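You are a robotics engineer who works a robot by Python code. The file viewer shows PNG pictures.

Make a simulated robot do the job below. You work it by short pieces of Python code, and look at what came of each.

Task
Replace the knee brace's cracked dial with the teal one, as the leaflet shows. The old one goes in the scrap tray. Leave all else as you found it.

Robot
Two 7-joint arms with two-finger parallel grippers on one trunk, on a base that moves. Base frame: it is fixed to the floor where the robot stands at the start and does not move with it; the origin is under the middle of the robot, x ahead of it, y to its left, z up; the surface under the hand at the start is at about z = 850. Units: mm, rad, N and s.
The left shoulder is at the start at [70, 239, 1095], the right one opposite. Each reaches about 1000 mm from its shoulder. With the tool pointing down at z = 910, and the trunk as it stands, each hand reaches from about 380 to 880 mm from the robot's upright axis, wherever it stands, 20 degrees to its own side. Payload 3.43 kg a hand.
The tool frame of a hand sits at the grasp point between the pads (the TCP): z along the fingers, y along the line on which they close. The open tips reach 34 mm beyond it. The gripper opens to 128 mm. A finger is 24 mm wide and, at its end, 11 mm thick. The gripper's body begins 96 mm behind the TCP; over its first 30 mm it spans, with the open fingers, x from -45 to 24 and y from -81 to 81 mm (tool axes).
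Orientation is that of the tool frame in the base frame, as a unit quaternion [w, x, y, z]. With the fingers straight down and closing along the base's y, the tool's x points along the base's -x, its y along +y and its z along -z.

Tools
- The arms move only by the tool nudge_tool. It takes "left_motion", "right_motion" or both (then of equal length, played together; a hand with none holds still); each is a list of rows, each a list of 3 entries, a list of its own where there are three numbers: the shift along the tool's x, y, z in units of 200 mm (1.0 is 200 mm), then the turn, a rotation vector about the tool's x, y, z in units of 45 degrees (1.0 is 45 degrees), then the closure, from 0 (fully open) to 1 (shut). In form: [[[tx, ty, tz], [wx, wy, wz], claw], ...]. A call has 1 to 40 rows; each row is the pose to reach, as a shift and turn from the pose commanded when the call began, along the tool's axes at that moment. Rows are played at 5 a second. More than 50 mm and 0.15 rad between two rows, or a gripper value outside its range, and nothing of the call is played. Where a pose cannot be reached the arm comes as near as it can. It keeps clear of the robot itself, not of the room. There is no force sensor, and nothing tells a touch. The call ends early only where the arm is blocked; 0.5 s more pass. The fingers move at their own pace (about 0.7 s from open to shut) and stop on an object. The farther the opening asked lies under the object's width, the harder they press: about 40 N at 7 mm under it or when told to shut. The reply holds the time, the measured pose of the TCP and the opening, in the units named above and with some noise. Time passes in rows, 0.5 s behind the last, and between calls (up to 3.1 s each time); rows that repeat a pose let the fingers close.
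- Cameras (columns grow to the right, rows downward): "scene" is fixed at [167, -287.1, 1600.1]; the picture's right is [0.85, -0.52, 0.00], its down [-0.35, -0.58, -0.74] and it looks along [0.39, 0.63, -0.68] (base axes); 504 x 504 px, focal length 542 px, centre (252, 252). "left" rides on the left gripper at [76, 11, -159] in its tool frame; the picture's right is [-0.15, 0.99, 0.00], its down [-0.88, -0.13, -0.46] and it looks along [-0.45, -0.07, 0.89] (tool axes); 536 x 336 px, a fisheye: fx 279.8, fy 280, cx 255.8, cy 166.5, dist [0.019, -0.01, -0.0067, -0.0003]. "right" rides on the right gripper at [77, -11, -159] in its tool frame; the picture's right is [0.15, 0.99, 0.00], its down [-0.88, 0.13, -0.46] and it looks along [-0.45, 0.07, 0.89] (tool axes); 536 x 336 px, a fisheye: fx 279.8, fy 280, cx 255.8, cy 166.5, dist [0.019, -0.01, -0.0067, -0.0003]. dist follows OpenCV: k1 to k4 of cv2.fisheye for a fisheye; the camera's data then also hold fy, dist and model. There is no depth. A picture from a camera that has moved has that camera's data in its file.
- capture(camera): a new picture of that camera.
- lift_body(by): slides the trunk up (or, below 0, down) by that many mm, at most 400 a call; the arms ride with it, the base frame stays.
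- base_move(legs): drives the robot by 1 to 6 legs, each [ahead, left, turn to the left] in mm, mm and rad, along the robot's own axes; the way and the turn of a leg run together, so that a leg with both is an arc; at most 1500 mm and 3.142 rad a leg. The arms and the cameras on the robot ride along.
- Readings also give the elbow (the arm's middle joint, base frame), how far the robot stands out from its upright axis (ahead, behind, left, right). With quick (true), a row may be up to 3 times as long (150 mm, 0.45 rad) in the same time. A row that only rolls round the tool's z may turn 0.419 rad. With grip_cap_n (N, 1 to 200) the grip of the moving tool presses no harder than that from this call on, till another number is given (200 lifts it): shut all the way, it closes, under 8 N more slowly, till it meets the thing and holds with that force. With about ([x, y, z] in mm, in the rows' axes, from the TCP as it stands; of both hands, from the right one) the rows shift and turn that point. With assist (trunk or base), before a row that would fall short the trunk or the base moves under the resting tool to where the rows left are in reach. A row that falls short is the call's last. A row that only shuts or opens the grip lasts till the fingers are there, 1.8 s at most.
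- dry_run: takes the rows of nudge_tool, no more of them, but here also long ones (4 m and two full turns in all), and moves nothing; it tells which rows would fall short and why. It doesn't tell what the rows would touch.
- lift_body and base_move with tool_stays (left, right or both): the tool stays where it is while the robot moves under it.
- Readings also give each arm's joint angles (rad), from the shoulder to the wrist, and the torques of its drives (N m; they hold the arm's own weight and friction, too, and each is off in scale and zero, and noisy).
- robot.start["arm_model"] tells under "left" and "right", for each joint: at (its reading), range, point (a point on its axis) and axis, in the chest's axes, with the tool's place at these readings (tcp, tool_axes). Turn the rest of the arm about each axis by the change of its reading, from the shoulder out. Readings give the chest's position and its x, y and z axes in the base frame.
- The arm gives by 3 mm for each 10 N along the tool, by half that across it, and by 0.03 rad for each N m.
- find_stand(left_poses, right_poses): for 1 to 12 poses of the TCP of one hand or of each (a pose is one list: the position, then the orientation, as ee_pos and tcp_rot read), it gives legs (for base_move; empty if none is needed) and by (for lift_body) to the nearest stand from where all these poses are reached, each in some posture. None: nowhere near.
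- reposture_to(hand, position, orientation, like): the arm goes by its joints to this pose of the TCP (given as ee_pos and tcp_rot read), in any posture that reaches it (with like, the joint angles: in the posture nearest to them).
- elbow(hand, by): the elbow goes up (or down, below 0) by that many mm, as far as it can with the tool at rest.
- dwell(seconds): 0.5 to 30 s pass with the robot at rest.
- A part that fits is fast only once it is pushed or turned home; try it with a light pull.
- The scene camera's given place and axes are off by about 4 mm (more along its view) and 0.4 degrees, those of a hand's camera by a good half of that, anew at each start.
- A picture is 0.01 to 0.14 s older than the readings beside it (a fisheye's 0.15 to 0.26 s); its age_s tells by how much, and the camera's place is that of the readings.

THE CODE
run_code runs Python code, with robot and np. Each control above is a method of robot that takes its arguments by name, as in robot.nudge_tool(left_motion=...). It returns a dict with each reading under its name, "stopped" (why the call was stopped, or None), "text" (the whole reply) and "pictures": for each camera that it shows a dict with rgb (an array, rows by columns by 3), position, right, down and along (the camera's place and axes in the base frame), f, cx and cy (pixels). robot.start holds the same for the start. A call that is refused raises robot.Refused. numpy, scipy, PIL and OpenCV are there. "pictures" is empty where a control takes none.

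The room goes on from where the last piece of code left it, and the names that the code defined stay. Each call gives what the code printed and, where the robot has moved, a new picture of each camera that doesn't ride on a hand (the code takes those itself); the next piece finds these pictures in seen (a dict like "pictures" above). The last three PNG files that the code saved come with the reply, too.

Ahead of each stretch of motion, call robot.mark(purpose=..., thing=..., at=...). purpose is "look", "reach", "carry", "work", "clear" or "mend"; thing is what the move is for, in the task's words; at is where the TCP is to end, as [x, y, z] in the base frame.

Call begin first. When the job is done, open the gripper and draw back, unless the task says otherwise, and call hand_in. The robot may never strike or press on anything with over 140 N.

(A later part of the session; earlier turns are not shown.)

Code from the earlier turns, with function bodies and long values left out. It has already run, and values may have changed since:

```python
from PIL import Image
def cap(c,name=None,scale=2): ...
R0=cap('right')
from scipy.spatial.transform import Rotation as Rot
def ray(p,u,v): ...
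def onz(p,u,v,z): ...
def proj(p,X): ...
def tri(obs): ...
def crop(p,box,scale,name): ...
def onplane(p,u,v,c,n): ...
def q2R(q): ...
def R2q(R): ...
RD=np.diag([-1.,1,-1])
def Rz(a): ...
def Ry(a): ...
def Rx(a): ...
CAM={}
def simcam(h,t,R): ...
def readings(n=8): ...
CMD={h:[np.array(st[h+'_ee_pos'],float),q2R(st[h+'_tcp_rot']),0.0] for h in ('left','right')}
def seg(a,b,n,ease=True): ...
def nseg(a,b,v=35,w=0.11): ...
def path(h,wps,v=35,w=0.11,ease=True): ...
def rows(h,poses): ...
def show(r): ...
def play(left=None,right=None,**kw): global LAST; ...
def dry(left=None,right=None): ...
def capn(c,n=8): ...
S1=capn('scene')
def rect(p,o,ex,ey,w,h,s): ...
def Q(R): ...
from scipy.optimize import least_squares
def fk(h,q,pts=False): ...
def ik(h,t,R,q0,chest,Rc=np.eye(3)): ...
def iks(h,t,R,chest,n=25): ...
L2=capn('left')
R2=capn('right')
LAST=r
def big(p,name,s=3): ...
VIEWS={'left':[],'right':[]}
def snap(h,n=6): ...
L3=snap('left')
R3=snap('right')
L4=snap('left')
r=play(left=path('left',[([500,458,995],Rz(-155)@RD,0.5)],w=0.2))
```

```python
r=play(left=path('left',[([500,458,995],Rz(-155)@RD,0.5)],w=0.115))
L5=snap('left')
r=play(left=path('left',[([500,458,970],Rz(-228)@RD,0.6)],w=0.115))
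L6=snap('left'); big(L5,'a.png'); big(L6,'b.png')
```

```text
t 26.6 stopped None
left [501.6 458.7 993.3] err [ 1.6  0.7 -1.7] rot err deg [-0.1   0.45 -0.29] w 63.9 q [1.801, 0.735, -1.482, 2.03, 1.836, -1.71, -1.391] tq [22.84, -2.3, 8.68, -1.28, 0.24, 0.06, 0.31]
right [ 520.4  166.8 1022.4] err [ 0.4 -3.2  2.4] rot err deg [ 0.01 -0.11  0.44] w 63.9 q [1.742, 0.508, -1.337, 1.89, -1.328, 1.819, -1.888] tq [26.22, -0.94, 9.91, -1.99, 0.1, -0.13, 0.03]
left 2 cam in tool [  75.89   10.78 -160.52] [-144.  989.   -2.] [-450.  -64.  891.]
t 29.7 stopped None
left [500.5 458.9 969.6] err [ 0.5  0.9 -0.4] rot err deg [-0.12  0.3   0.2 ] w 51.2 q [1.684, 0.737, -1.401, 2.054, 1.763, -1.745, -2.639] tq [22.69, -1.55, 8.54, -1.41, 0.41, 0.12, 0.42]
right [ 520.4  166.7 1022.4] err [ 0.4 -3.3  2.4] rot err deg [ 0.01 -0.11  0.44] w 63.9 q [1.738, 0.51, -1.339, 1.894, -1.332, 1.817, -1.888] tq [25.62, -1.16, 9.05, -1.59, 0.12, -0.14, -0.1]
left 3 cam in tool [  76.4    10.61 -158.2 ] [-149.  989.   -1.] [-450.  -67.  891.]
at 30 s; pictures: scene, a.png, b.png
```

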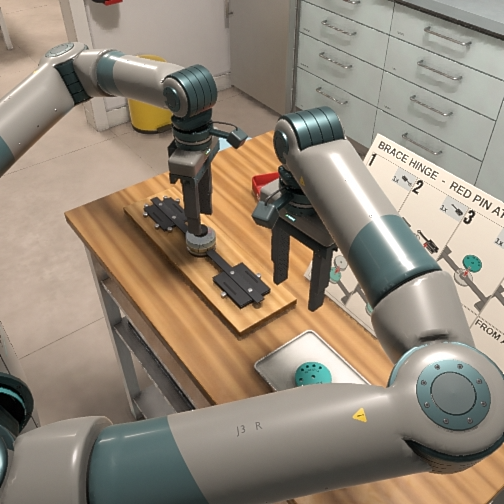

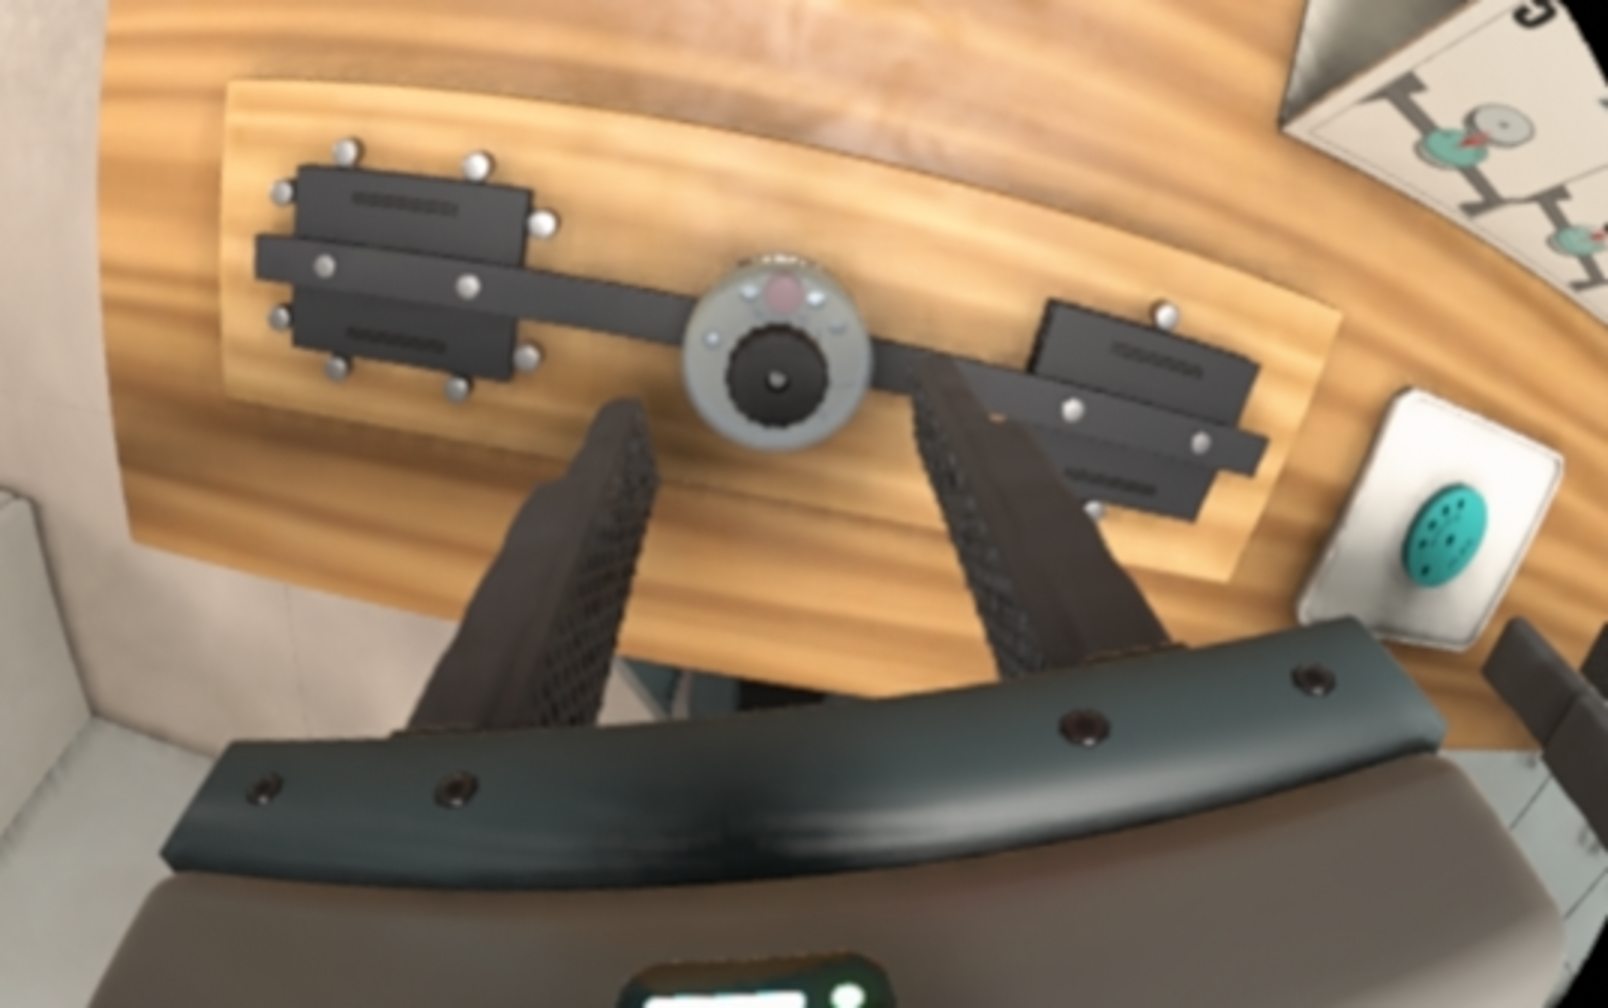

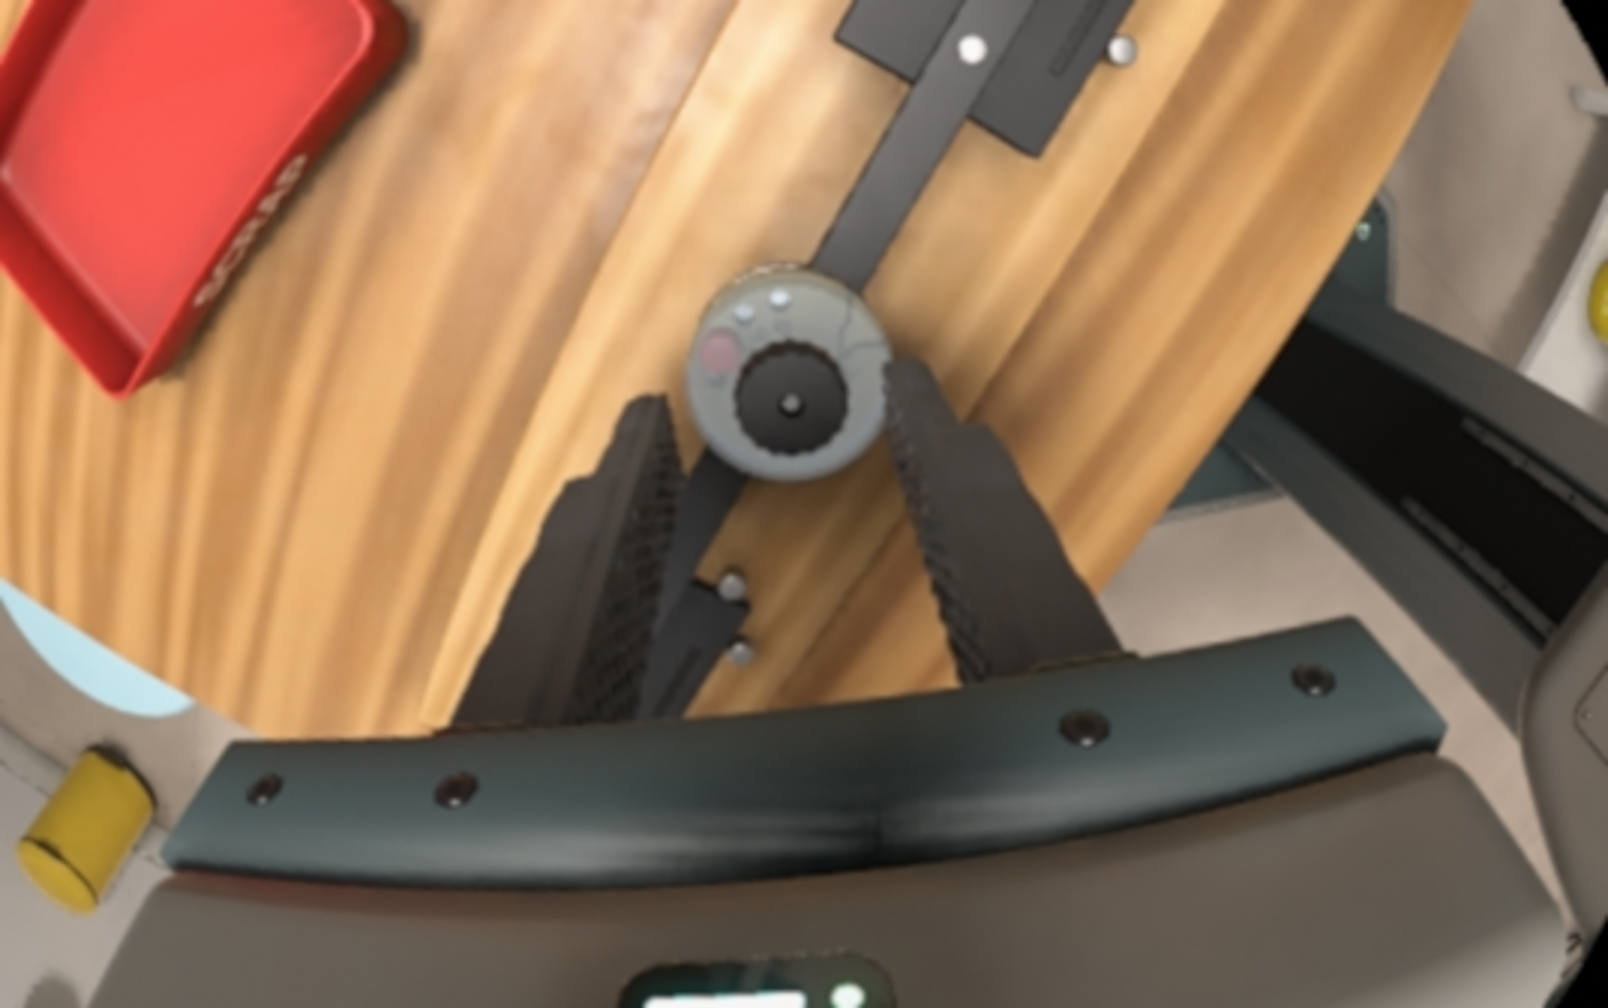

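```python
def samp(p,uv,img=None):
    img=p['f32'] if img is None else img
    uv=np.asarray(uv,np.float32)
    from scipy.ndimage import map_coordinates
    if img.ndim==2: return map_coordinates(img,[uv[...,1]-.5,uv[...,0]-.5],order=3,mode='nearest')
    return np.stack([map_coordinates(img[...,c],[uv[...,1]-.5,uv[...,0]-.5],order=3,mode='nearest') for c in range(3)],-1)
def blob(p,u,v,rad=6,ch=2,frac=0.45,sign=1):
    g=p['f32'][...,ch] if isinstance(ch,int) else p['f32']@np.array(ch,np.float32)
    g=g*sign
    for it in range(3):
        a=np.arange(-rad,rad+.01,.25); U,V=np.meshgrid(u+a,v+a); w=samp(p,np.stack([U,V],-1),g)
        rr=np.hypot(U-u,V-v); bg=np.median(w[(rr>rad-1)&(rr<=rad)]); top=np.percentile(w[rr<rad*.45],40)
        m=(w>bg+frac*(top-bg))&(rr<=rad)
        u,v=U[m].mean(),V[m].mean()
    return u,v
OBS={ # name: {view:(u,v) at 3x}
'r1':{0:(413,352),1:(794,670),2:(1201,442)},
'r2':{0:(520,319),1:(786,564),2:(1073,410),3:(972,49)},
'r3':{0:(997,204),1:(749,14),2:(468,286)},
'r4':{0:(1117,184),2:(324,266)},
'pA':{0:(443,248),1:(700,609),3:(1122,49)},
'pB':{1:(882,601),2:(1166,314)},
'p1':{0:(934,158),1:(686,83),2:(527,356),3:(731,584)},
'p2':{0:(984,110),1:(633,19),2:(458,387),3:(740,651)},
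'p3':{0:(1093,94),2:(338,367)},
'p4':{0:(1150,124),2:(280,317)},
'p5':{0:(1164,228),2:(282,191)},
'p6':{0:(1117,270),2:(346,152)},
'p7':{0:(1015,289),2:(477,165)},
'p8':{0:(954,265),1:(822,73),2:(542,223)},
'stud':{0:(751,273),1:(769,340),2:(777,380),3:(791,404)},
}
O={}
for n_,d in OBS.items():
    O[n_]={}
    for k,(u,v) in d.items():
        rad=4.5 if n_=='stud' else (6 if k<3 else 7)
        if v<20: rad=min(rad,v/3+1)
        O[n_][k]=blob(VIEWS['left'][k],u/3,v/3,rad)
    X,e=tri([(VIEWS['left'][k],*uv) for k,uv in O[n_].items()]); print(n_,X,e, [np.round(np.array(O[n_][k])*3-d[k],1) for k in d])
```

```text
r1 [514.08 299.04 891.68] [array([-1.3,  1.8]), array([-1.2,  0.7]), array([-2.8, -1.3])] [array([-0.2, -0.1]), array([-0.4,  0.1]), array([-0.4,  0.5])]
r2 [508.3  351.59 888.33] [array([-2.5,  1. ]), array([-1.9,  1.1]), array([-2.5, -0.5]), array([-4. ,  0.1])] [array([-0.3,  0.6]), array([0.8, 0.5]), array([-0.5, -0.6]), array([0.1, 0.4])]
r3 [489.3  565.82 876.13] [array([-2.4,  0.7]), array([-1.3, -0.4]), array([-2.5, -1. ])] [array([0.2, 0.9]), array([0.6, 1. ]), array([ 0.8, -0.2])]
r4 [483.03 624.82 872.4 ] [array([-2. , -0.3]), array([-2.3, -0.6])] [array([-0.1,  0.8]), array([ 1.3, -0.2])]
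pA [469.31 320.99 880.22] [array([-2.2, -0.1]), array([0.4, 0. ]), array([-2.4,  1.9])] [array([-0.5,  0.9]), array([-11.1,   5.5]), array([-1.1,  1.1])]
pB [552.67 329.21 884.23] [array([-0.6,  1.9]), array([-1.8, -1.6])] [array([1.1, 2.1]), array([1.2, 1.5])]
p1 [466.36 539.86 874.84] [array([-2.6,  0.2]), array([-2.4,  0.2]), array([-2.3,  0.6]), array([-3.4, -1.1])] [array([-0. ,  1.6]), array([0.4, 1.1]), array([0.3, 1.5]), array([0.9, 3.4])]
p2 [447.54 564.12 875.02] [array([-2.3,  0.4]), array([-2.4, -0.1]), array([-2.1,  0.9]), array([-2.8, -1.3])] [array([0.3, 1.4]), array([1.1, 1. ]), array([-1.3,  1.5]), array([-1.7,  5.2])]
p3 [442.08 618.03 867.87] [array([-1.9, -0.2]), array([-2. , -0.5])] [array([0.6, 1.1]), array([-2.1,  0.1])]
p4 [456.5  646.72 870.5 ] [array([-0.7, -0.1]), array([-0.7, -0.2])] [array([2. , 0.9]), array([-10.2,   1.6])]
p5 [506.71 653.89 864.  ] [array([-1. , -0.3]), array([-1.1, -0.4])] [array([0.3, 1.1]), array([-6.3, -3.9])]
p6 [525.51 625.92 867.19] [array([-2. , -0.4]), array([-2.5, -0.8])] [array([0.8, 2.9]), array([-1.4, -0.7])]
p7 [529.7  573.84 868.92] [array([-2.4, -0.2]), array([-3. , -0.8])] [array([0.8, 1.8]), array([-0.4,  0.8])]
p8 [515.85 545.14 872.51] [array([-2.6,  0.8]), array([-1.2, -0.4]), array([-2.9, -1.1])] [array([1. , 1.2]), array([1.2, 1.3]), array([0.9, 1. ])]
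stud [498.09 457.27 919.54] [array([-2.8,  0.8]), array([-2.6,  0.3]), array([-2.8, -0.1]), array([-3.8, -0.7])] [array([-0.1, -0.2]), array([ 0.4, -0.5]), array([ 0. , -1.2]), array([ 0.3, -1.6])]
at 30 s; pictures: none, as the robot has not moved
```

```python
for n_,d in OBS.items():
    if n_[0]=='p':
        for k,(u,v) in d.items(): O[n_][k]=(u/3+.1,v/3+.3)
def camR(p): return np.stack([p['right'],p['down'],p['along']],1)
def ortho(M):
    u,s,vt=np.linalg.svd(M); return u@vt
def corr(p,he,dv=None):
    # he: 3 shift + 3 rotvec(mrad) in camera axes ; dv: the same in base axes
    Rc=ortho(camR(p)); q=dict(p)
    pos=p['position']+Rc@he[:3]; R=Rc@Rot.from_rotvec(np.array(he[3:6])/1000).as_matrix()
    if dv is not None:
        pos=pos+dv[:3]; R=Rot.from_rotvec(np.array(dv[3:])/1000).as_matrix()@R
    q['position']=pos; q['right'],q['down'],q['along']=R.T
    return q
def BA(V,O,sp=0.3,sr=1.5,fixed={},verbose=True,he0=np.zeros(6),she=(2.5,5)):
    names=[n for n in O if n not in fixed and len(O[n])>=2]; ks=sorted({k for n in O for k in O[n]})
    X0=np.array([tri([(V[k],*uv) for k,uv in O[n].items()])[0] for n in names]).reshape(-1,3)
    def un(x): return x[:6],x[6:6+6*len(ks)].reshape(-1,6),x[6+6*len(ks):].reshape(-1,3)
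    def f(x,raw=False):
        he,dv,X=un(x); C={k:corr(V[k],he,dv[i]) for i,k in enumerate(ks)}; res=[]; out={}
        PT=dict(fixed); PT.update({n:X[i] for i,n in enumerate(names)})
        for n in PT:
            if n not in O: continue
            for k,uv in O[n].items():
                e=proj(C[k],PT[n])-uv; out[n,k]=e; res.append(e/(0.45 if n[0]=='p' else 0.2))
        if raw: return out,C,PT
        return np.r_[np.concatenate(res),(he[:3]-he0[:3])/she[0],(he[3:]-he0[3:])/she[1],dv[:,:3].ravel()/sp,dv[:,3:].ravel()/sr]
    s=least_squares(f,np.r_[he0,np.zeros(6*len(ks)),X0.ravel()],loss='soft_l1',f_scale=2)
    he,dv,X=un(s.x); out,C,PT=f(s.x,True)
    cov=np.linalg.inv(s.jac.T@s.jac); sd=np.sqrt(np.diag(cov))
    if verbose:
        print('he',he,'sd',sd[:6]); print(dv)
        for i,n in enumerate(names): print(n,X[i],sd[6+6*len(ks):].reshape(-1,3)[i],[np.round(out[n,k],1).tolist() for k in O[n]])
    return he,C,PT
heL,CL,PT=BA(VIEWS['left'],O)
```

```text
he [-1.31 -0.31 -0.14 -5.07 -5.36 -2.23] sd [0.62 1.45 2.28 3.18 2.87 4.72]
[[-0.   -0.06 -0.13 -0.31  0.66 -0.65]
 [ 0.07  0.11  0.3  -0.86 -1.   -1.07]
 [-0.11 -0.04 -0.05  0.61  0.65  4.24]
 [ 0.04 -0.   -0.1  -0.1  -0.38 -0.86]]
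r1 [512.7  297.6  891.89] [0.94 1.25 3.32] [[0.0, -0.0], [-0.0, 0.1], [-0.0, -0.0]]
r2 [507.82 352.1  890.45] [0.66 0.83 3.27] [[0.1, -0.1], [0.1, 0.1], [0.0, -0.1], [0.1, 0.1]]
r3 [488.32 563.38 883.11] [0.65 0.71 3.18] [[-0.1, -0.0], [0.1, -0.1], [-0.0, 0.1]]
r4 [483.12 619.7  882.16] [0.94 1.08 3.22] [[0.1, 0.0], [0.1, 0.0]]
pA [470.61 320.52 880.42] [0.93 1.23 3.59] [[0.1, -0.3], [-0.1, 0.4], [-0.3, -0.0]]
pB [550.32 328.97 882.56] [0.91 2.07 4.42] [[-0.1, 0.2], [-0.1, -0.1]]
p1 [466.59 538.85 878.71] [0.64 0.68 3.24] [[0.0, -0.0], [0.0, -0.2], [0.2, 0.2], [-0.1, -0.0]]
p2 [447.72 562.55 878.23] [0.79 0.84 3.28] [[-0.0, 0.0], [0.1, -0.2], [0.2, 0.4], [-0.1, -0.1]]
p3 [443.07 612.74 877.17] [1.1  1.29 3.56] [[-0.0, -0.0], [-0.0, -0.0]]
p4 [457.19 639.8  877.17] [1.17 1.5  3.59] [[0.2, 0.0], [0.2, 0.1]]
p5 [505.26 644.83 876.72] [1.12 1.56 3.64] [[-0.2, -0.0], [-0.1, -0.0]]
p6 [523.63 620.39 876.65] [1.01 1.39 3.66] [[-0.3, -0.1], [-0.2, -0.1]]
p7 [528.35 570.43 877.17] [0.79 1.   3.65] [[-0.3, -0.0], [-0.2, -0.1]]
p8 [514.15 543.3  878.55] [0.62 0.68 3.48] [[-0.1, -0.2], [0.3, -0.0], [-0.0, 0.1]]
stud [497.86 457.23 922.59] [0.29 0.28 2.95] [[-0.0, 0.2], [-0.2, -0.1], [0.0, 0.1], [-0.0, -0.1]]
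at 30 s; pictures: none, as the robot has not moved
```

```python
from PIL import ImageDraw
def zoom(p,u,v,hw,s,gamma=1.0,hh=None,grid=True):
    hh=hh or hw
    a=(np.arange(int(2*hw*s))+.5)/s-hw; b=(np.arange(int(2*hh*s))+.5)/s-hh; U,V=np.meshgrid(u+a,v+b)
    im=np.clip(samp(p,np.stack([U,V],-1)),0,255); im=255*(im/255)**gamma
    im=Image.fromarray(im.astype(np.uint8)); d=ImageDraw.Draw(im)
    if grid:
        for x in range(int(np.ceil((u-hw)/5))*5,int(u+hw)+1,5):
            X=(x-u+hw)*s; d.line([X,0,X,8],fill=(0,255,255)); d.text((X+2,8),str(x),fill=(0,255,255))
        for y in range(int(np.ceil((v-hh)/5))*5,int(v+hh)+1,5):
            Y=(y-v+hh)*s; d.line([0,Y,8,Y],fill=(0,255,255)); d.text((10,Y-5),str(y),fill=(0,255,255))
    return im
def tile(ims,nc,name):
    w=max(i.width for i in ims); h=max(i.height for i in ims); nr=(len(ims)+nc-1)//nc
    T=Image.new('RGB',(w*nc,h*nr))
    for i,im in enumerate(ims): T.paste(im,((i%nc)*w,(i//nc)*h))
    T.save(name)
V=VIEWS['left']
tile([zoom(V[0],172,155,20,10,.6,28),zoom(V[1],195,150,20,10,.6,28),zoom(V[2],211,148,20,10,.6,28),zoom(V[3],217,146,20,10,.6,28),
      zoom(V[0],352,130,20,10,.6,28),zoom(V[1],327,132,20,10,.6,28),zoom(V[2],310,133,20,10,.6,28),zoom(V[3],301,135,20,10,.6,28)],4,'a.png')
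print({k:v for k,v in CAM['left'].items()})
```

```text
{'position': array([  76.9 ,   10.35, -159.95]), 'right': array([-0.14,  0.99,  0.  ]), 'down': array([-0.88, -0.13, -0.45]), 'along': array([-0.45, -0.07,  0.89])}
at 30 s; pictures: a.png
```

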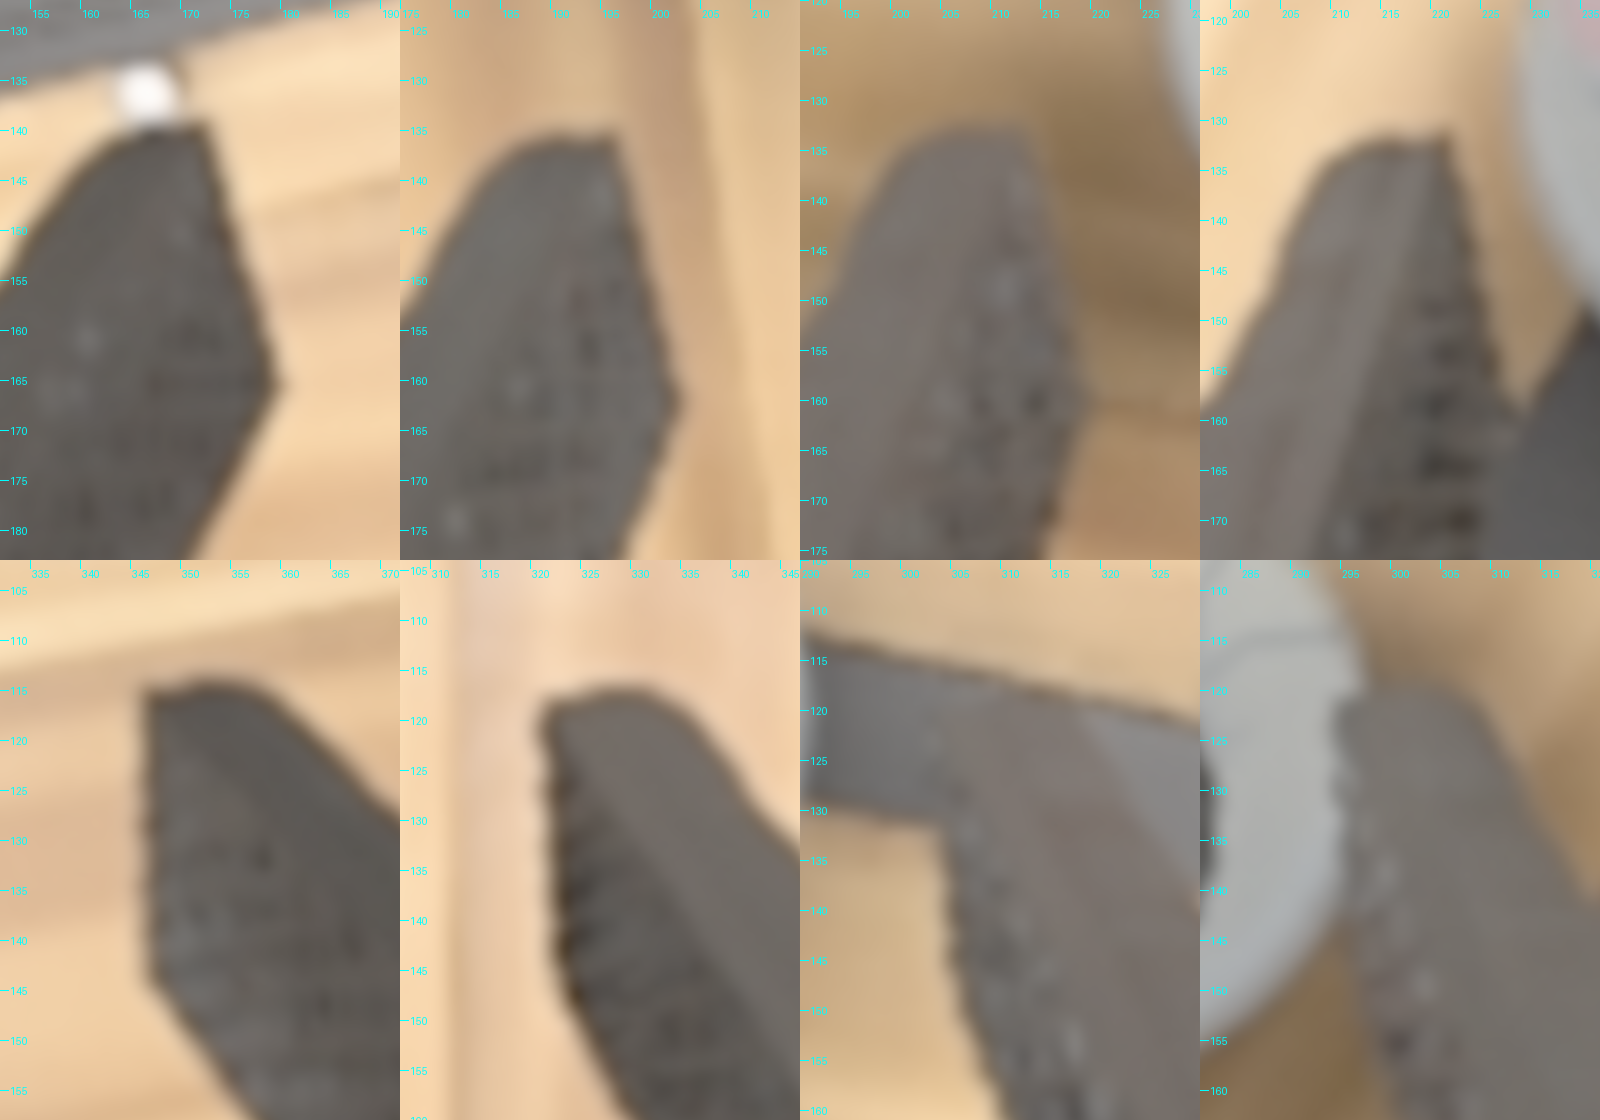

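```python
def mount(h):
    s=1 if h=='left' else -1
    p={k:v for k,v in VIEWS[h][0].items() if k in('f','fy','cx','cy','dist','model')}
    r=np.array([-0.1462*s,0.98926,0]); a=np.array([-0.4498,-0.0665*s,0.8906]); a-=r*(a@r); a/=np.linalg.norm(a); r/=np.linalg.norm(r)
    p.update(position=np.array([76.1,11.2*s,-159.1]) if h=='left' else np.array([76.5,-11.2,-159.1]),right=r,along=a,down=np.cross(a,r)); return p
TIPS={'left':[(127.9,1,-1,172.8,138.8),(127.9,-1,-1,180.3,165.5),(127.9,1,1,346.0,114.7),(127.9,-1,1,346.4,144.2),
(90.2,1,-1,196.7,135.0),(90.2,-1,-1,203.4,162.3),(90.2,1,1,320.7,117.6),(90.2,-1,1,322.3,146.8),(63.9,1,-1,213.6,132.3),(63.9,-1,-1,219.9,160.2),(51.2,1,-1,222.0,131.0),(51.2,-1,-1,228,159.3),(51.2,1,1,294.4,120.9)],'right':[]}
def BA(h,O,sp=0.35,sr=2.0,fixed={},verbose=True,eq=[]):
    V=VIEWS[h]; M=mount(h)
    names=[n for n in O if n not in fixed and len(O[n])>=2]; ks=sorted({k for n in O for k in O[n]})
    X0=np.array([tri([(V[k],*uv) for k,uv in O[n].items()])[0] for n in names]).reshape(-1,3)
    def un(x): return x[:6],x[6:8],x[8:8+6*len(ks)].reshape(-1,6),x[8+6*len(ks):].reshape(-1,3)
    def f(x,raw=False):
        he,ab,dv,X=un(x); C={k:corr(V[k],he,dv[i]) for i,k in enumerate(ks)}; res=[]; out={}
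        PT=dict(fixed); PT.update({n:X[i] for i,n in enumerate(names)})
        for n in PT:
            if n not in O: continue
            for k,uv in O[n].items():
                e=proj(C[k],PT[n])-uv; out[n,k]=e; res.append(e/(0.45 if n[0]=='p' else 0.2))
        Mc=corr(M,he); te=[proj(Mc,[sx*ab[0],sy*(w/2+ab[1]),34])-[u,v] for w,sx,sy,u,v in TIPS[h]]
        res+=[e/0.4 for e in te]
        for a,b,s in eq: res.append([(PT[a][2]-PT[b][2])/s])
        if raw: return out,C,PT,te
        return np.r_[np.concatenate(res),he[:3]/2.5,he[3:]/5,(ab-[11,0])/[3,.5],dv[:,:3].ravel()/sp,dv[:,3:].ravel()/sr]
    s=least_squares(f,np.r_[np.zeros(6),11,0,np.zeros(6*len(ks)),X0.ravel()],loss='soft_l1',f_scale=2)
    he,ab,dv,X=un(s.x); out,C,PT,te=f(s.x,True)
    cov=np.linalg.inv(s.jac.T@s.jac); sd=np.sqrt(np.diag(cov))
    print('he',he,'ab',ab,'sd',sd[:8]); print(dv)
    if verbose:
        print(np.round(te,1).tolist())
        for i,n in enumerate(names): print(n,X[i],sd[8+6*len(ks):].reshape(-1,3)[i],[np.round(out[n,k],1).tolist() for k in O[n]])
    return he,C,PT
EQ=[('r1','r2',.3),('r3','r4',.3)]+[('p1','p%d'%i,.5) for i in range(2,9)]
heL,CL,PT=BA('left',O,eq=EQ)
```

```text
he [-1.84 -0.95  2.53 -3.4  -6.   -1.94] ab [11.5   0.63] sd [0.44 0.61 0.93 3.   2.05 1.65 0.11 0.22]
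[[ 0.03  0.14 -0.19  1.33  0.67 -1.12]
 [ 0.18  0.18  0.27 -0.51 -2.52 -0.61]
 [-0.06 -0.18 -0.01  0.4   0.49  7.13]
 [-0.16 -0.14 -0.06 -0.66  0.9  -0.11]]
[[-0.0, -0.1], [0.2, 0.2], [-0.3, 0.3], [-0.1, -0.4], [-0.3, -0.1], [-0.1, 0.2], [0.0, 0.2], [0.1, 0.0], [-0.0, -0.1], [-0.1, 0.1], [0.1, -0.1], [-0.0, -0.1], [-0.3, 0.1]]
r1 [512.62 297.03 887.89] [0.55 1.07 1.68] [[-0.1, -0.1], [-0.0, 0.0], [-0.0, -0.1]]
r2 [507.71 352.34 887.81] [0.46 0.76 1.66] [[0.1, -0.0], [0.1, 0.1], [-0.0, -0.0], [0.1, 0.0]]
r3 [488.21 563.27 881.3 ] [0.47 0.66 1.55] [[-0.1, -0.1], [0.0, -0.0], [0.0, -0.0]]
r4 [483.07 619.   881.26] [0.57 0.96 1.56] [[0.0, 0.1], [0.0, 0.1]]
pA [470.43 320.68 877.59] [0.69 1.16 2.27] [[0.1, -0.2], [-0.1, 0.4], [-0.3, -0.0]]
pB [550.3  328.8  879.08] [0.66 2.04 3.43] [[-0.0, 0.1], [-0.1, -0.1]]
p1 [466.47 538.9  876.15] [0.54 0.62 1.61] [[0.0, -0.1], [0.0, -0.2], [0.3, -0.0], [-0.1, -0.0]]
p2 [447.73 562.45 876.11] [0.62 0.73 1.65] [[-0.1, -0.0], [0.1, -0.2], [0.2, 0.2], [-0.1, 0.0]]
p3 [443.23 612.12 876.11] [0.76 1.04 1.67] [[-0.1, 0.1], [-0.1, 0.0]]
p4 [457.24 639.05 876.14] [0.76 1.18 1.67] [[0.1, 0.0], [0.1, 0.0]]
p5 [505.08 643.88 876.12] [0.69 1.22 1.67] [[-0.2, 0.0], [-0.2, -0.0]]
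p6 [523.35 619.58 876.11] [0.65 1.08 1.67] [[-0.2, 0.0], [-0.2, -0.0]]
p7 [528.09 570.11 876.12] [0.59 0.82 1.67] [[-0.2, 0.0], [-0.2, -0.0]]
p8 [513.95 543.34 876.22] [0.51 0.63 1.66] [[-0.0, -0.3], [0.2, -0.1], [0.1, -0.0]]
stud [497.77 457.38 920.38] [0.35 0.34 1.02] [[0.1, 0.2], [-0.1, -0.1], [0.1, 0.1], [0.1, -0.0]]
at 30 s; pictures: none, as the robot has not moved
```

```python
L7=snap('left'); print(L7['position']-L6['position'], np.abs(L7['f32']-L6['f32']).mean())
print(blob(L7,263.7,134.3,4.5),blob(L6,263.7,134.3,4.5),blob(L7,324,16.4,6),blob(L6,324,16.4,6))
R4=snap('right'); S2=capn('scene')
tile([zoom(V[1],256,108,36,10),zoom(V[2],259,120,36,10),zoom(L7,263,124,38,10),zoom(R4,455,165,36,10)],2,'a.png')
tile([zoom(S2,201,240,24,20),zoom(R0|{'f32':R0['rgb'].astype(np.float32)},515,100,24,20)],2,'b.png')
```

```text
left 4 cam in tool [  76.4    10.61 -158.2 ] [-149.  989.   -1.] [-450.  -67.  891.]
[0. 0. 0.] 0.50458616
(np.float64(263.74687377744397), np.float64(134.11583415489096)) (np.float64(263.7253348008582), np.float64(134.11905641537902)) (np.float64(324.0568436941871), np.float64(16.452657653521864)) (np.float64(324.0495219773814), np.float64(16.44897720511911))
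right 1 cam in tool [  75.11   -9.82 -158.95] [144. 990.   1.] [-449.   65.  891.]
scene pos sd [0. 0. 0.] img sd 0.7037483810260065
at 30 s; pictures: a.png, b.png
```

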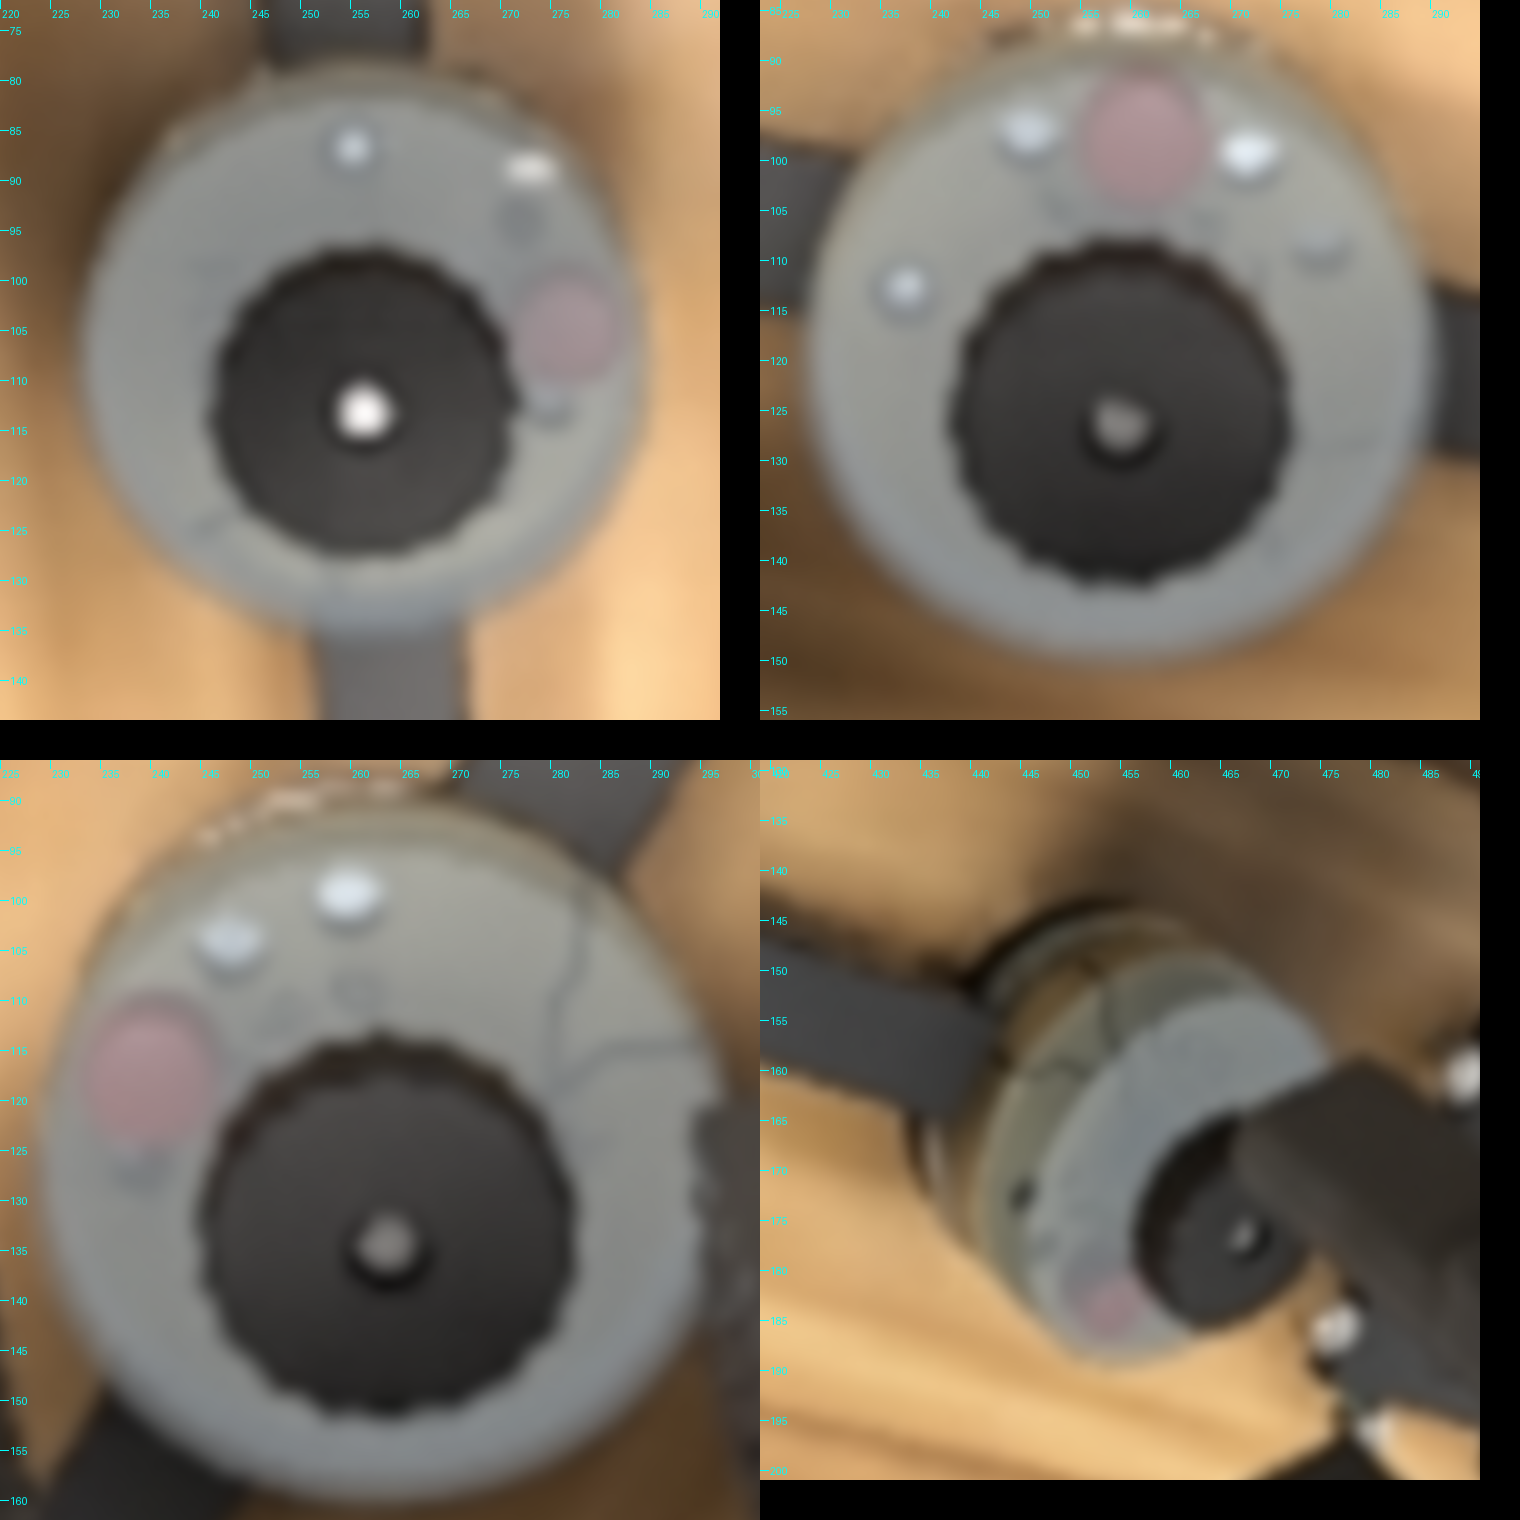

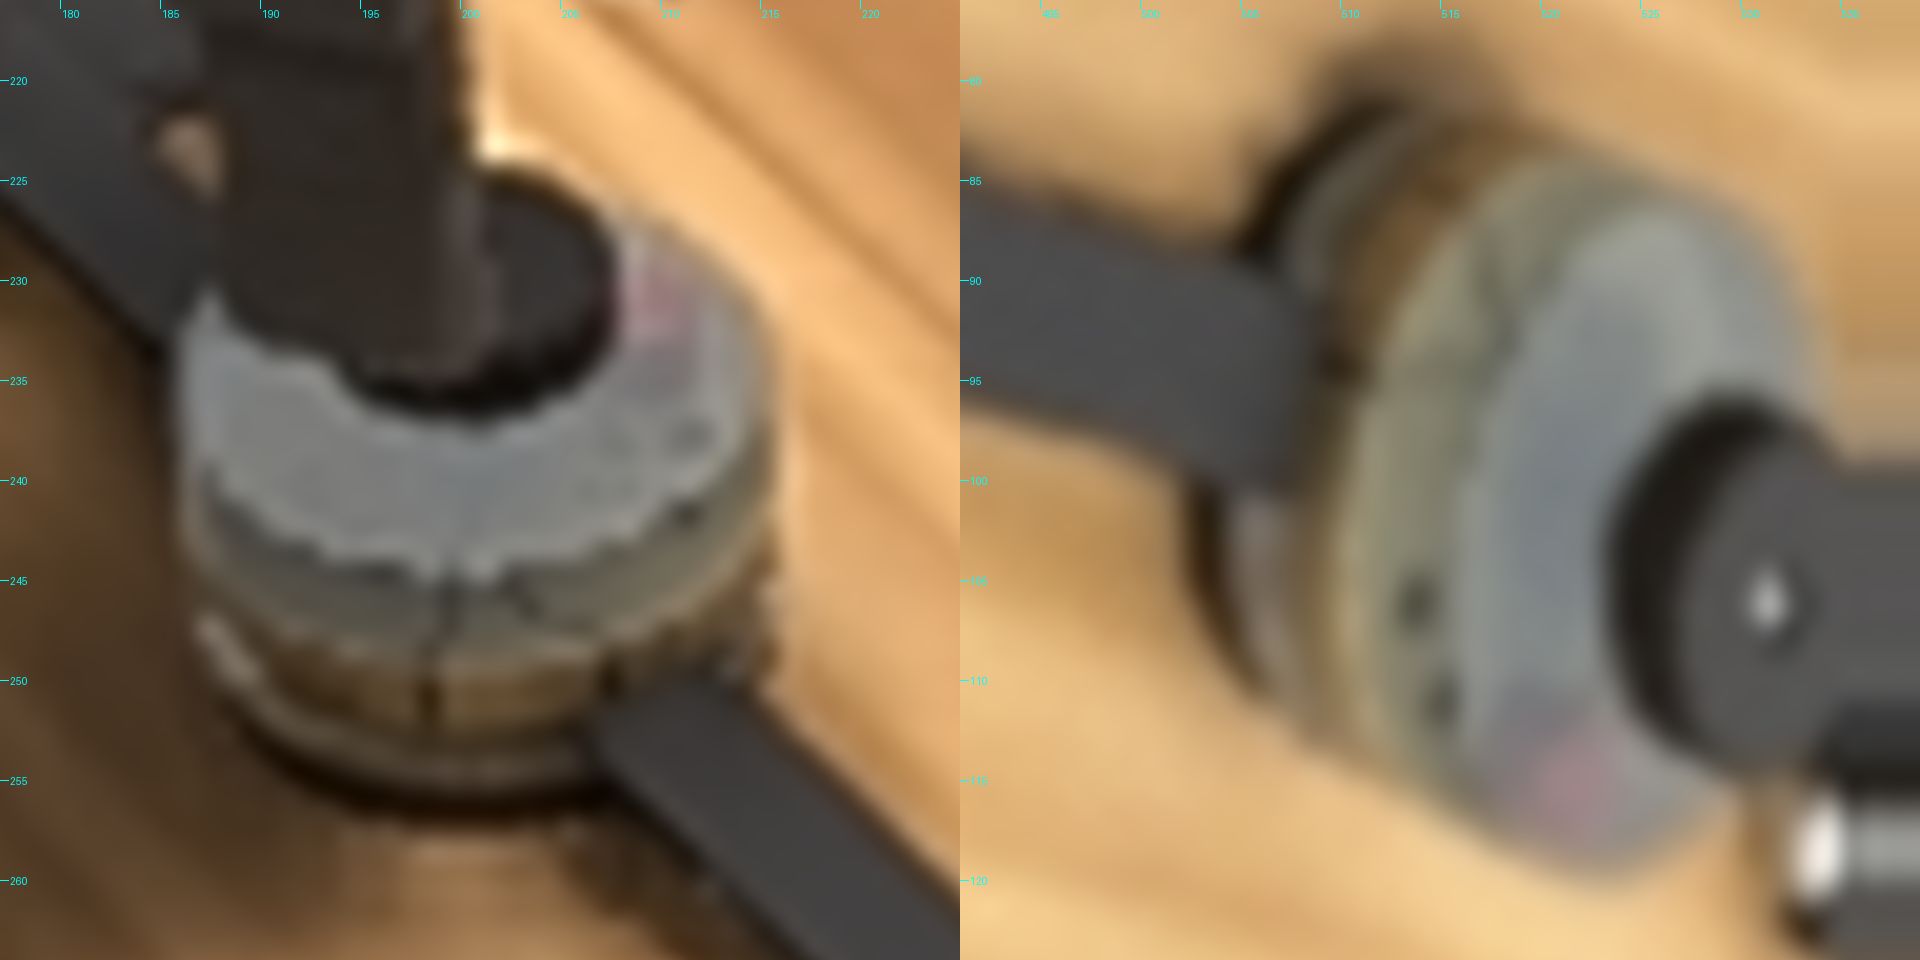

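```python
def pnp(p,obs,sp=3,sr=6):
    def f(x):
        c=corr(p,x); return np.r_[np.concatenate([(proj(c,X)-uv)/.25 for X,uv in obs]),x[:3]/sp,x[3:]/sr]
    s=least_squares(f,np.zeros(6),loss='soft_l1',f_scale=2); print('pnp',s.x,np.round(f(s.x)[:-6]*.25,1)); return corr(p,s.x)
def autoobs(p,names,off=(0,0),rad=4.5):
    out=[]
    for n_ in names:
        uv=proj(p,PT[n_])+off; out.append((PT[n_],np.array(blob(p,uv[0],uv[1],rad))))
    return out
Sc=pnp(S1,[(PT['r1'],blob(S1,249.7,290,3)),(PT['r2'],blob(S1,232.2,272.6,3)),(PT['r3'],blob(S1,174,217.1,3)),(PT['r4'],blob(S1,160.5,204.2,3)),(PT['stud'],(200.1,228.6))],5,8)
Rc=pnp(R3,[(PT['r1'],blob(R3,360.7,136,5)),(PT['r2'],blob(R3,397.7,146.5,5)),(PT['r3'],blob(R3,492,176,3.5)),(PT['r4'],blob(R3,507.3,182,3)),(PT['stud'],(467.4,176.3))])
def circ(c,r,n=120):
    a=np.linspace(0,2*np.pi,n); return np.asarray(c,float)+r*np.stack([np.cos(a),np.sin(a),0*a],1)
def over(p,u,v,hw,s,curves,gamma=1.0,hh=None):
    im=zoom(p,u,v,hw,s,gamma,hh); d=ImageDraw.Draw(im); hh=hh or hw
    cols=[(255,0,0),(0,255,0),(0,128,255),(255,255,0),(255,0,255),(0,255,255),(255,255,255),(255,128,0)]
    for i,X in enumerate(curves):
        uv=(proj(p,np.atleast_2d(X))-[u-hw,v-hh])*s
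        for a in uv: d.ellipse([a[0]-1,a[1]-1,a[0]+1,a[1]+1],fill=cols[i%8])
    return im
HX,HY=497.8,457.4
def H(z): return np.array([HX,HY,z])
cs=[circ(H(921),15),circ(H(912),15),circ(H(912),30),circ(H(896),30),circ(H(888),30),circ(H(881),30),circ(H(876),30)]
tile([over(Sc,201,240,22,16,cs,.8),over(Rc,455,165,27,13,cs,.8),over(CL[3],263,124,39,9,cs),over(CL[1],256,108,35,10,cs)],2,'a.png')
```

```text
pnp [-4.73 -2.11 14.91  0.03 -3.92 -2.41] [-0.1 -0.1 -0.  -0.2 -0.1  0.   0.1 -0.1  0.1  0.8]
pnp [ 4.84  0.56  0.82  1.13 -4.56  0.2 ] [-0.1 -0.2  0.4  0.3 -0.1 -0.1 -0.1  0.  -0.  -0. ]
at 30 s; pictures: a.png
```

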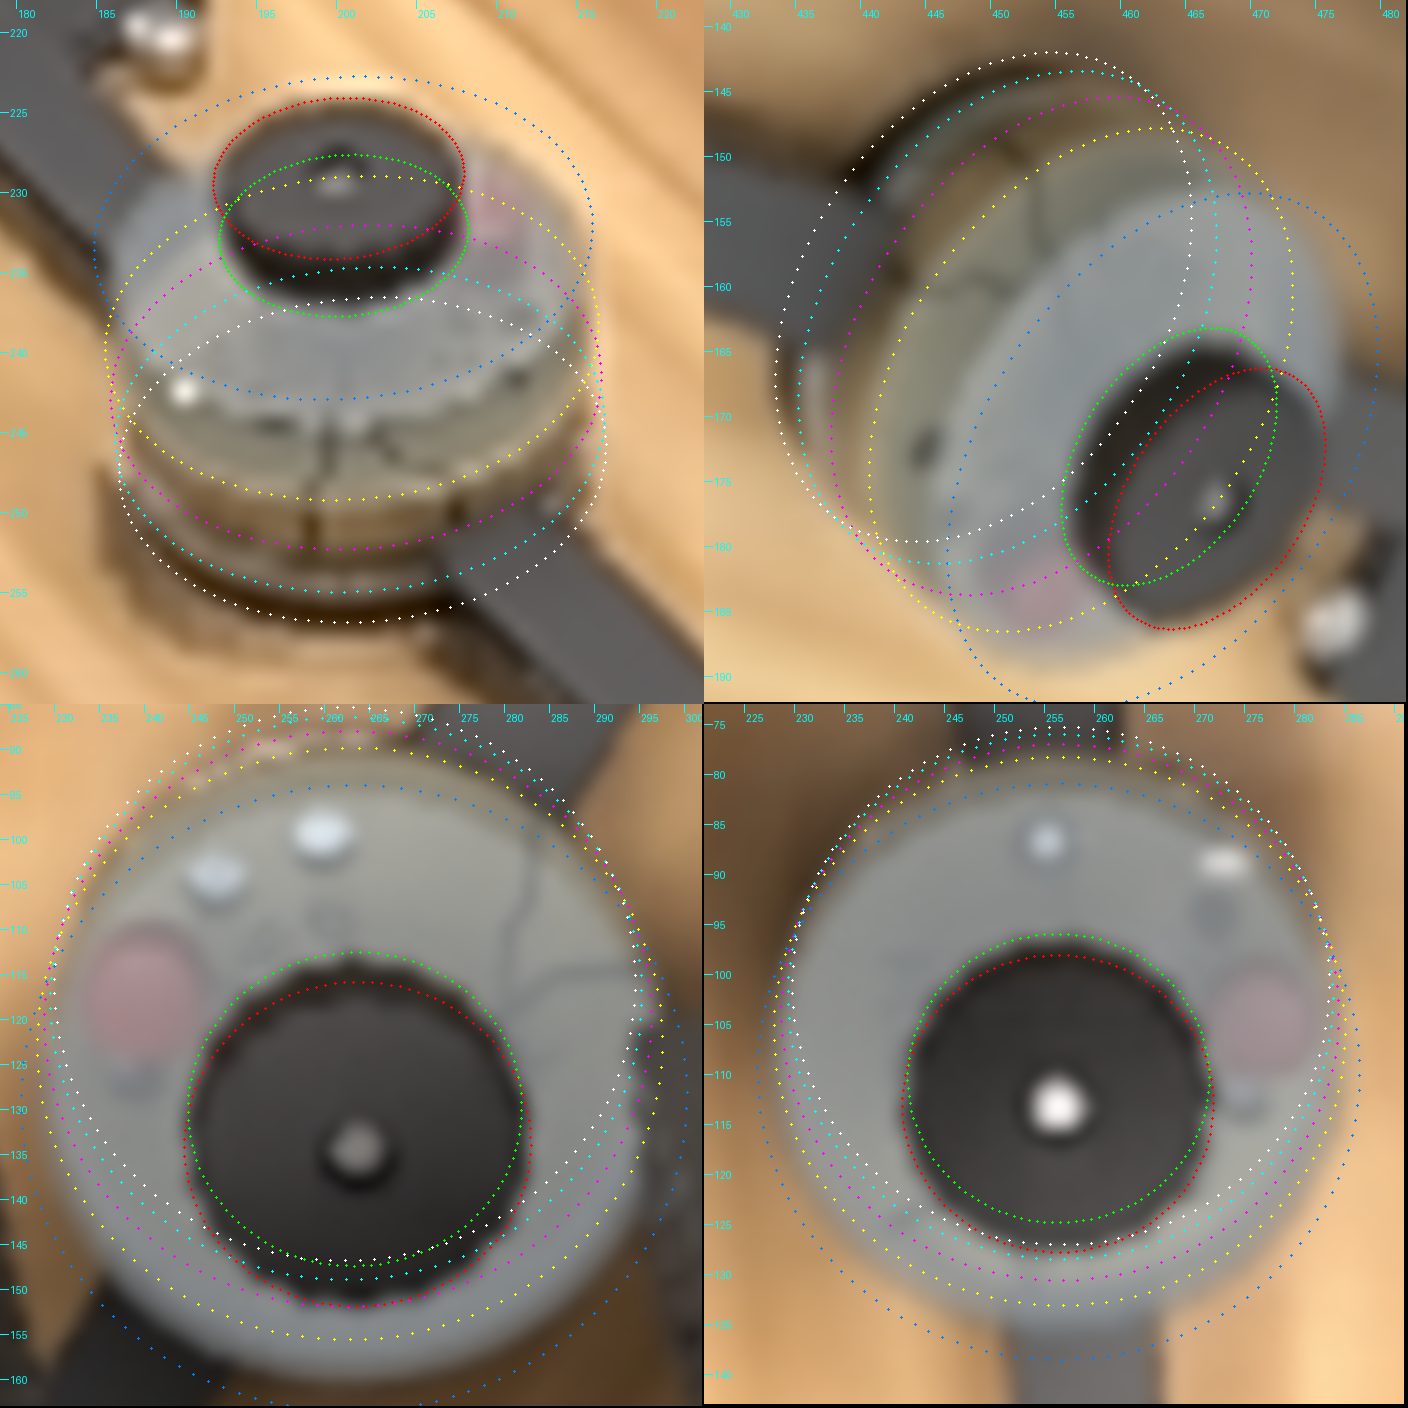

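```python
HE={'left':heL,'right':np.zeros(6)}
def cam(h,p): return corr(p,HE[h])
def tool(h,p):
    M=mount(h); R=ortho(camR(p))@camR(M).T; return p['position']-R@M['position'],R
def rv(R): return np.degrees(Rot.from_matrix(R).as_rotvec())
for p in VIEWS['left']:
    t,R=tool('left',p); print('pic-cmd',t-p['cmd'][0],rv(R@p['cmd'][1].T),' read-cmd',p['tcp']-p['cmd'][0],rv(p['R']@p['cmd'][1].T))
t,R=tool('left',L7); X=onz(cam('left',L7),263.74,134.12,920.4); print(t,X)
tgt=CMD['left'][0]+np.array([X[0],X[1],946.0])-t; print(tgt)
r=play(left=path('left',[(tgt,Rz(-238)@RD,0.66,5)]))
p=snap('left'); t,R=tool('left',p); c=cam('left',p); uv=proj(c,H(920.4)); uv=blob(p,*uv,5); print(t,uv,onz(c,*uv,920.4))
R5=snap('right')
tile([over(c,262,135,60,7,[circ(H(921),15),circ(H(908),29)],.7),zoom(R5,462,170,40,10,.6)],2,'a.png')
```

```text
pic-cmd [-0.14  0.77  0.23] [-0.15  0.07  0.28]  read-cmd [-1.4  0.4  0.6] [-0.11  0.    0.23]
pic-cmd [ 0.57 -0.53 -0.15] [-0.12  0.3  -0.06]  read-cmd [ 0.5 -0.3  0.5] [-0.19  0.31 -0.02]
pic-cmd [ 1.31  0.59 -0.26] [-0.2   0.44 -0.19]  read-cmd [ 1.6  0.7 -1.7] [-0.1   0.45 -0.29]
pic-cmd [ 1.13  1.13 -1.28] [-0.14  0.37  0.04]  read-cmd [ 0.5  0.9 -0.4] [-0.12  0.3   0.2 ]
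pic-cmd [ 1.13  1.13 -1.28] [-0.14  0.37  0.04]  read-cmd [ 0.5  0.9 -0.4] [-0.12  0.3   0.2 ]
[501.13 459.13 968.72] [498.14 457.71 920.4 ]
[497.   456.58 947.28]
t 31.4 stopped None
left [498.  457.  948.2] err [1.   0.42 0.92] rot err deg [0. 0. 0.] w 43.7 q [1.646, 0.737, -1.414, 2.08, 1.719, -1.726, -2.796] tq [22.59, -0.42, 8.56, -0.57, 0.38, 0.12, 0.31]
right [ 520.3  166.8 1022.4] err [ 0.3 -3.2  2.4] rot err deg [ 0.01 -0.11  0.44] w 63.9 q [1.738, 0.51, -1.339, 1.894, -1.332, 1.817, -1.888] tq [26.08, -1.05, 10.03, -1.65, 0.07, -0.14, -0.13]
left 5 cam in tool [  77.15   11.66 -158.9 ] [-146.  989.   -0.] [-453.  -67.  889.]
[497.92 456.34 948.26] (np.float64(259.9452145513198), np.float64(145.46111127850867)) [497.47 457.73 920.4 ]
right 2 cam in tool [  75.11   -9.82 -158.95] [144. 990.   1.] [-449.   65.  891.]
at 31 s; pictures: scene, a.png
```

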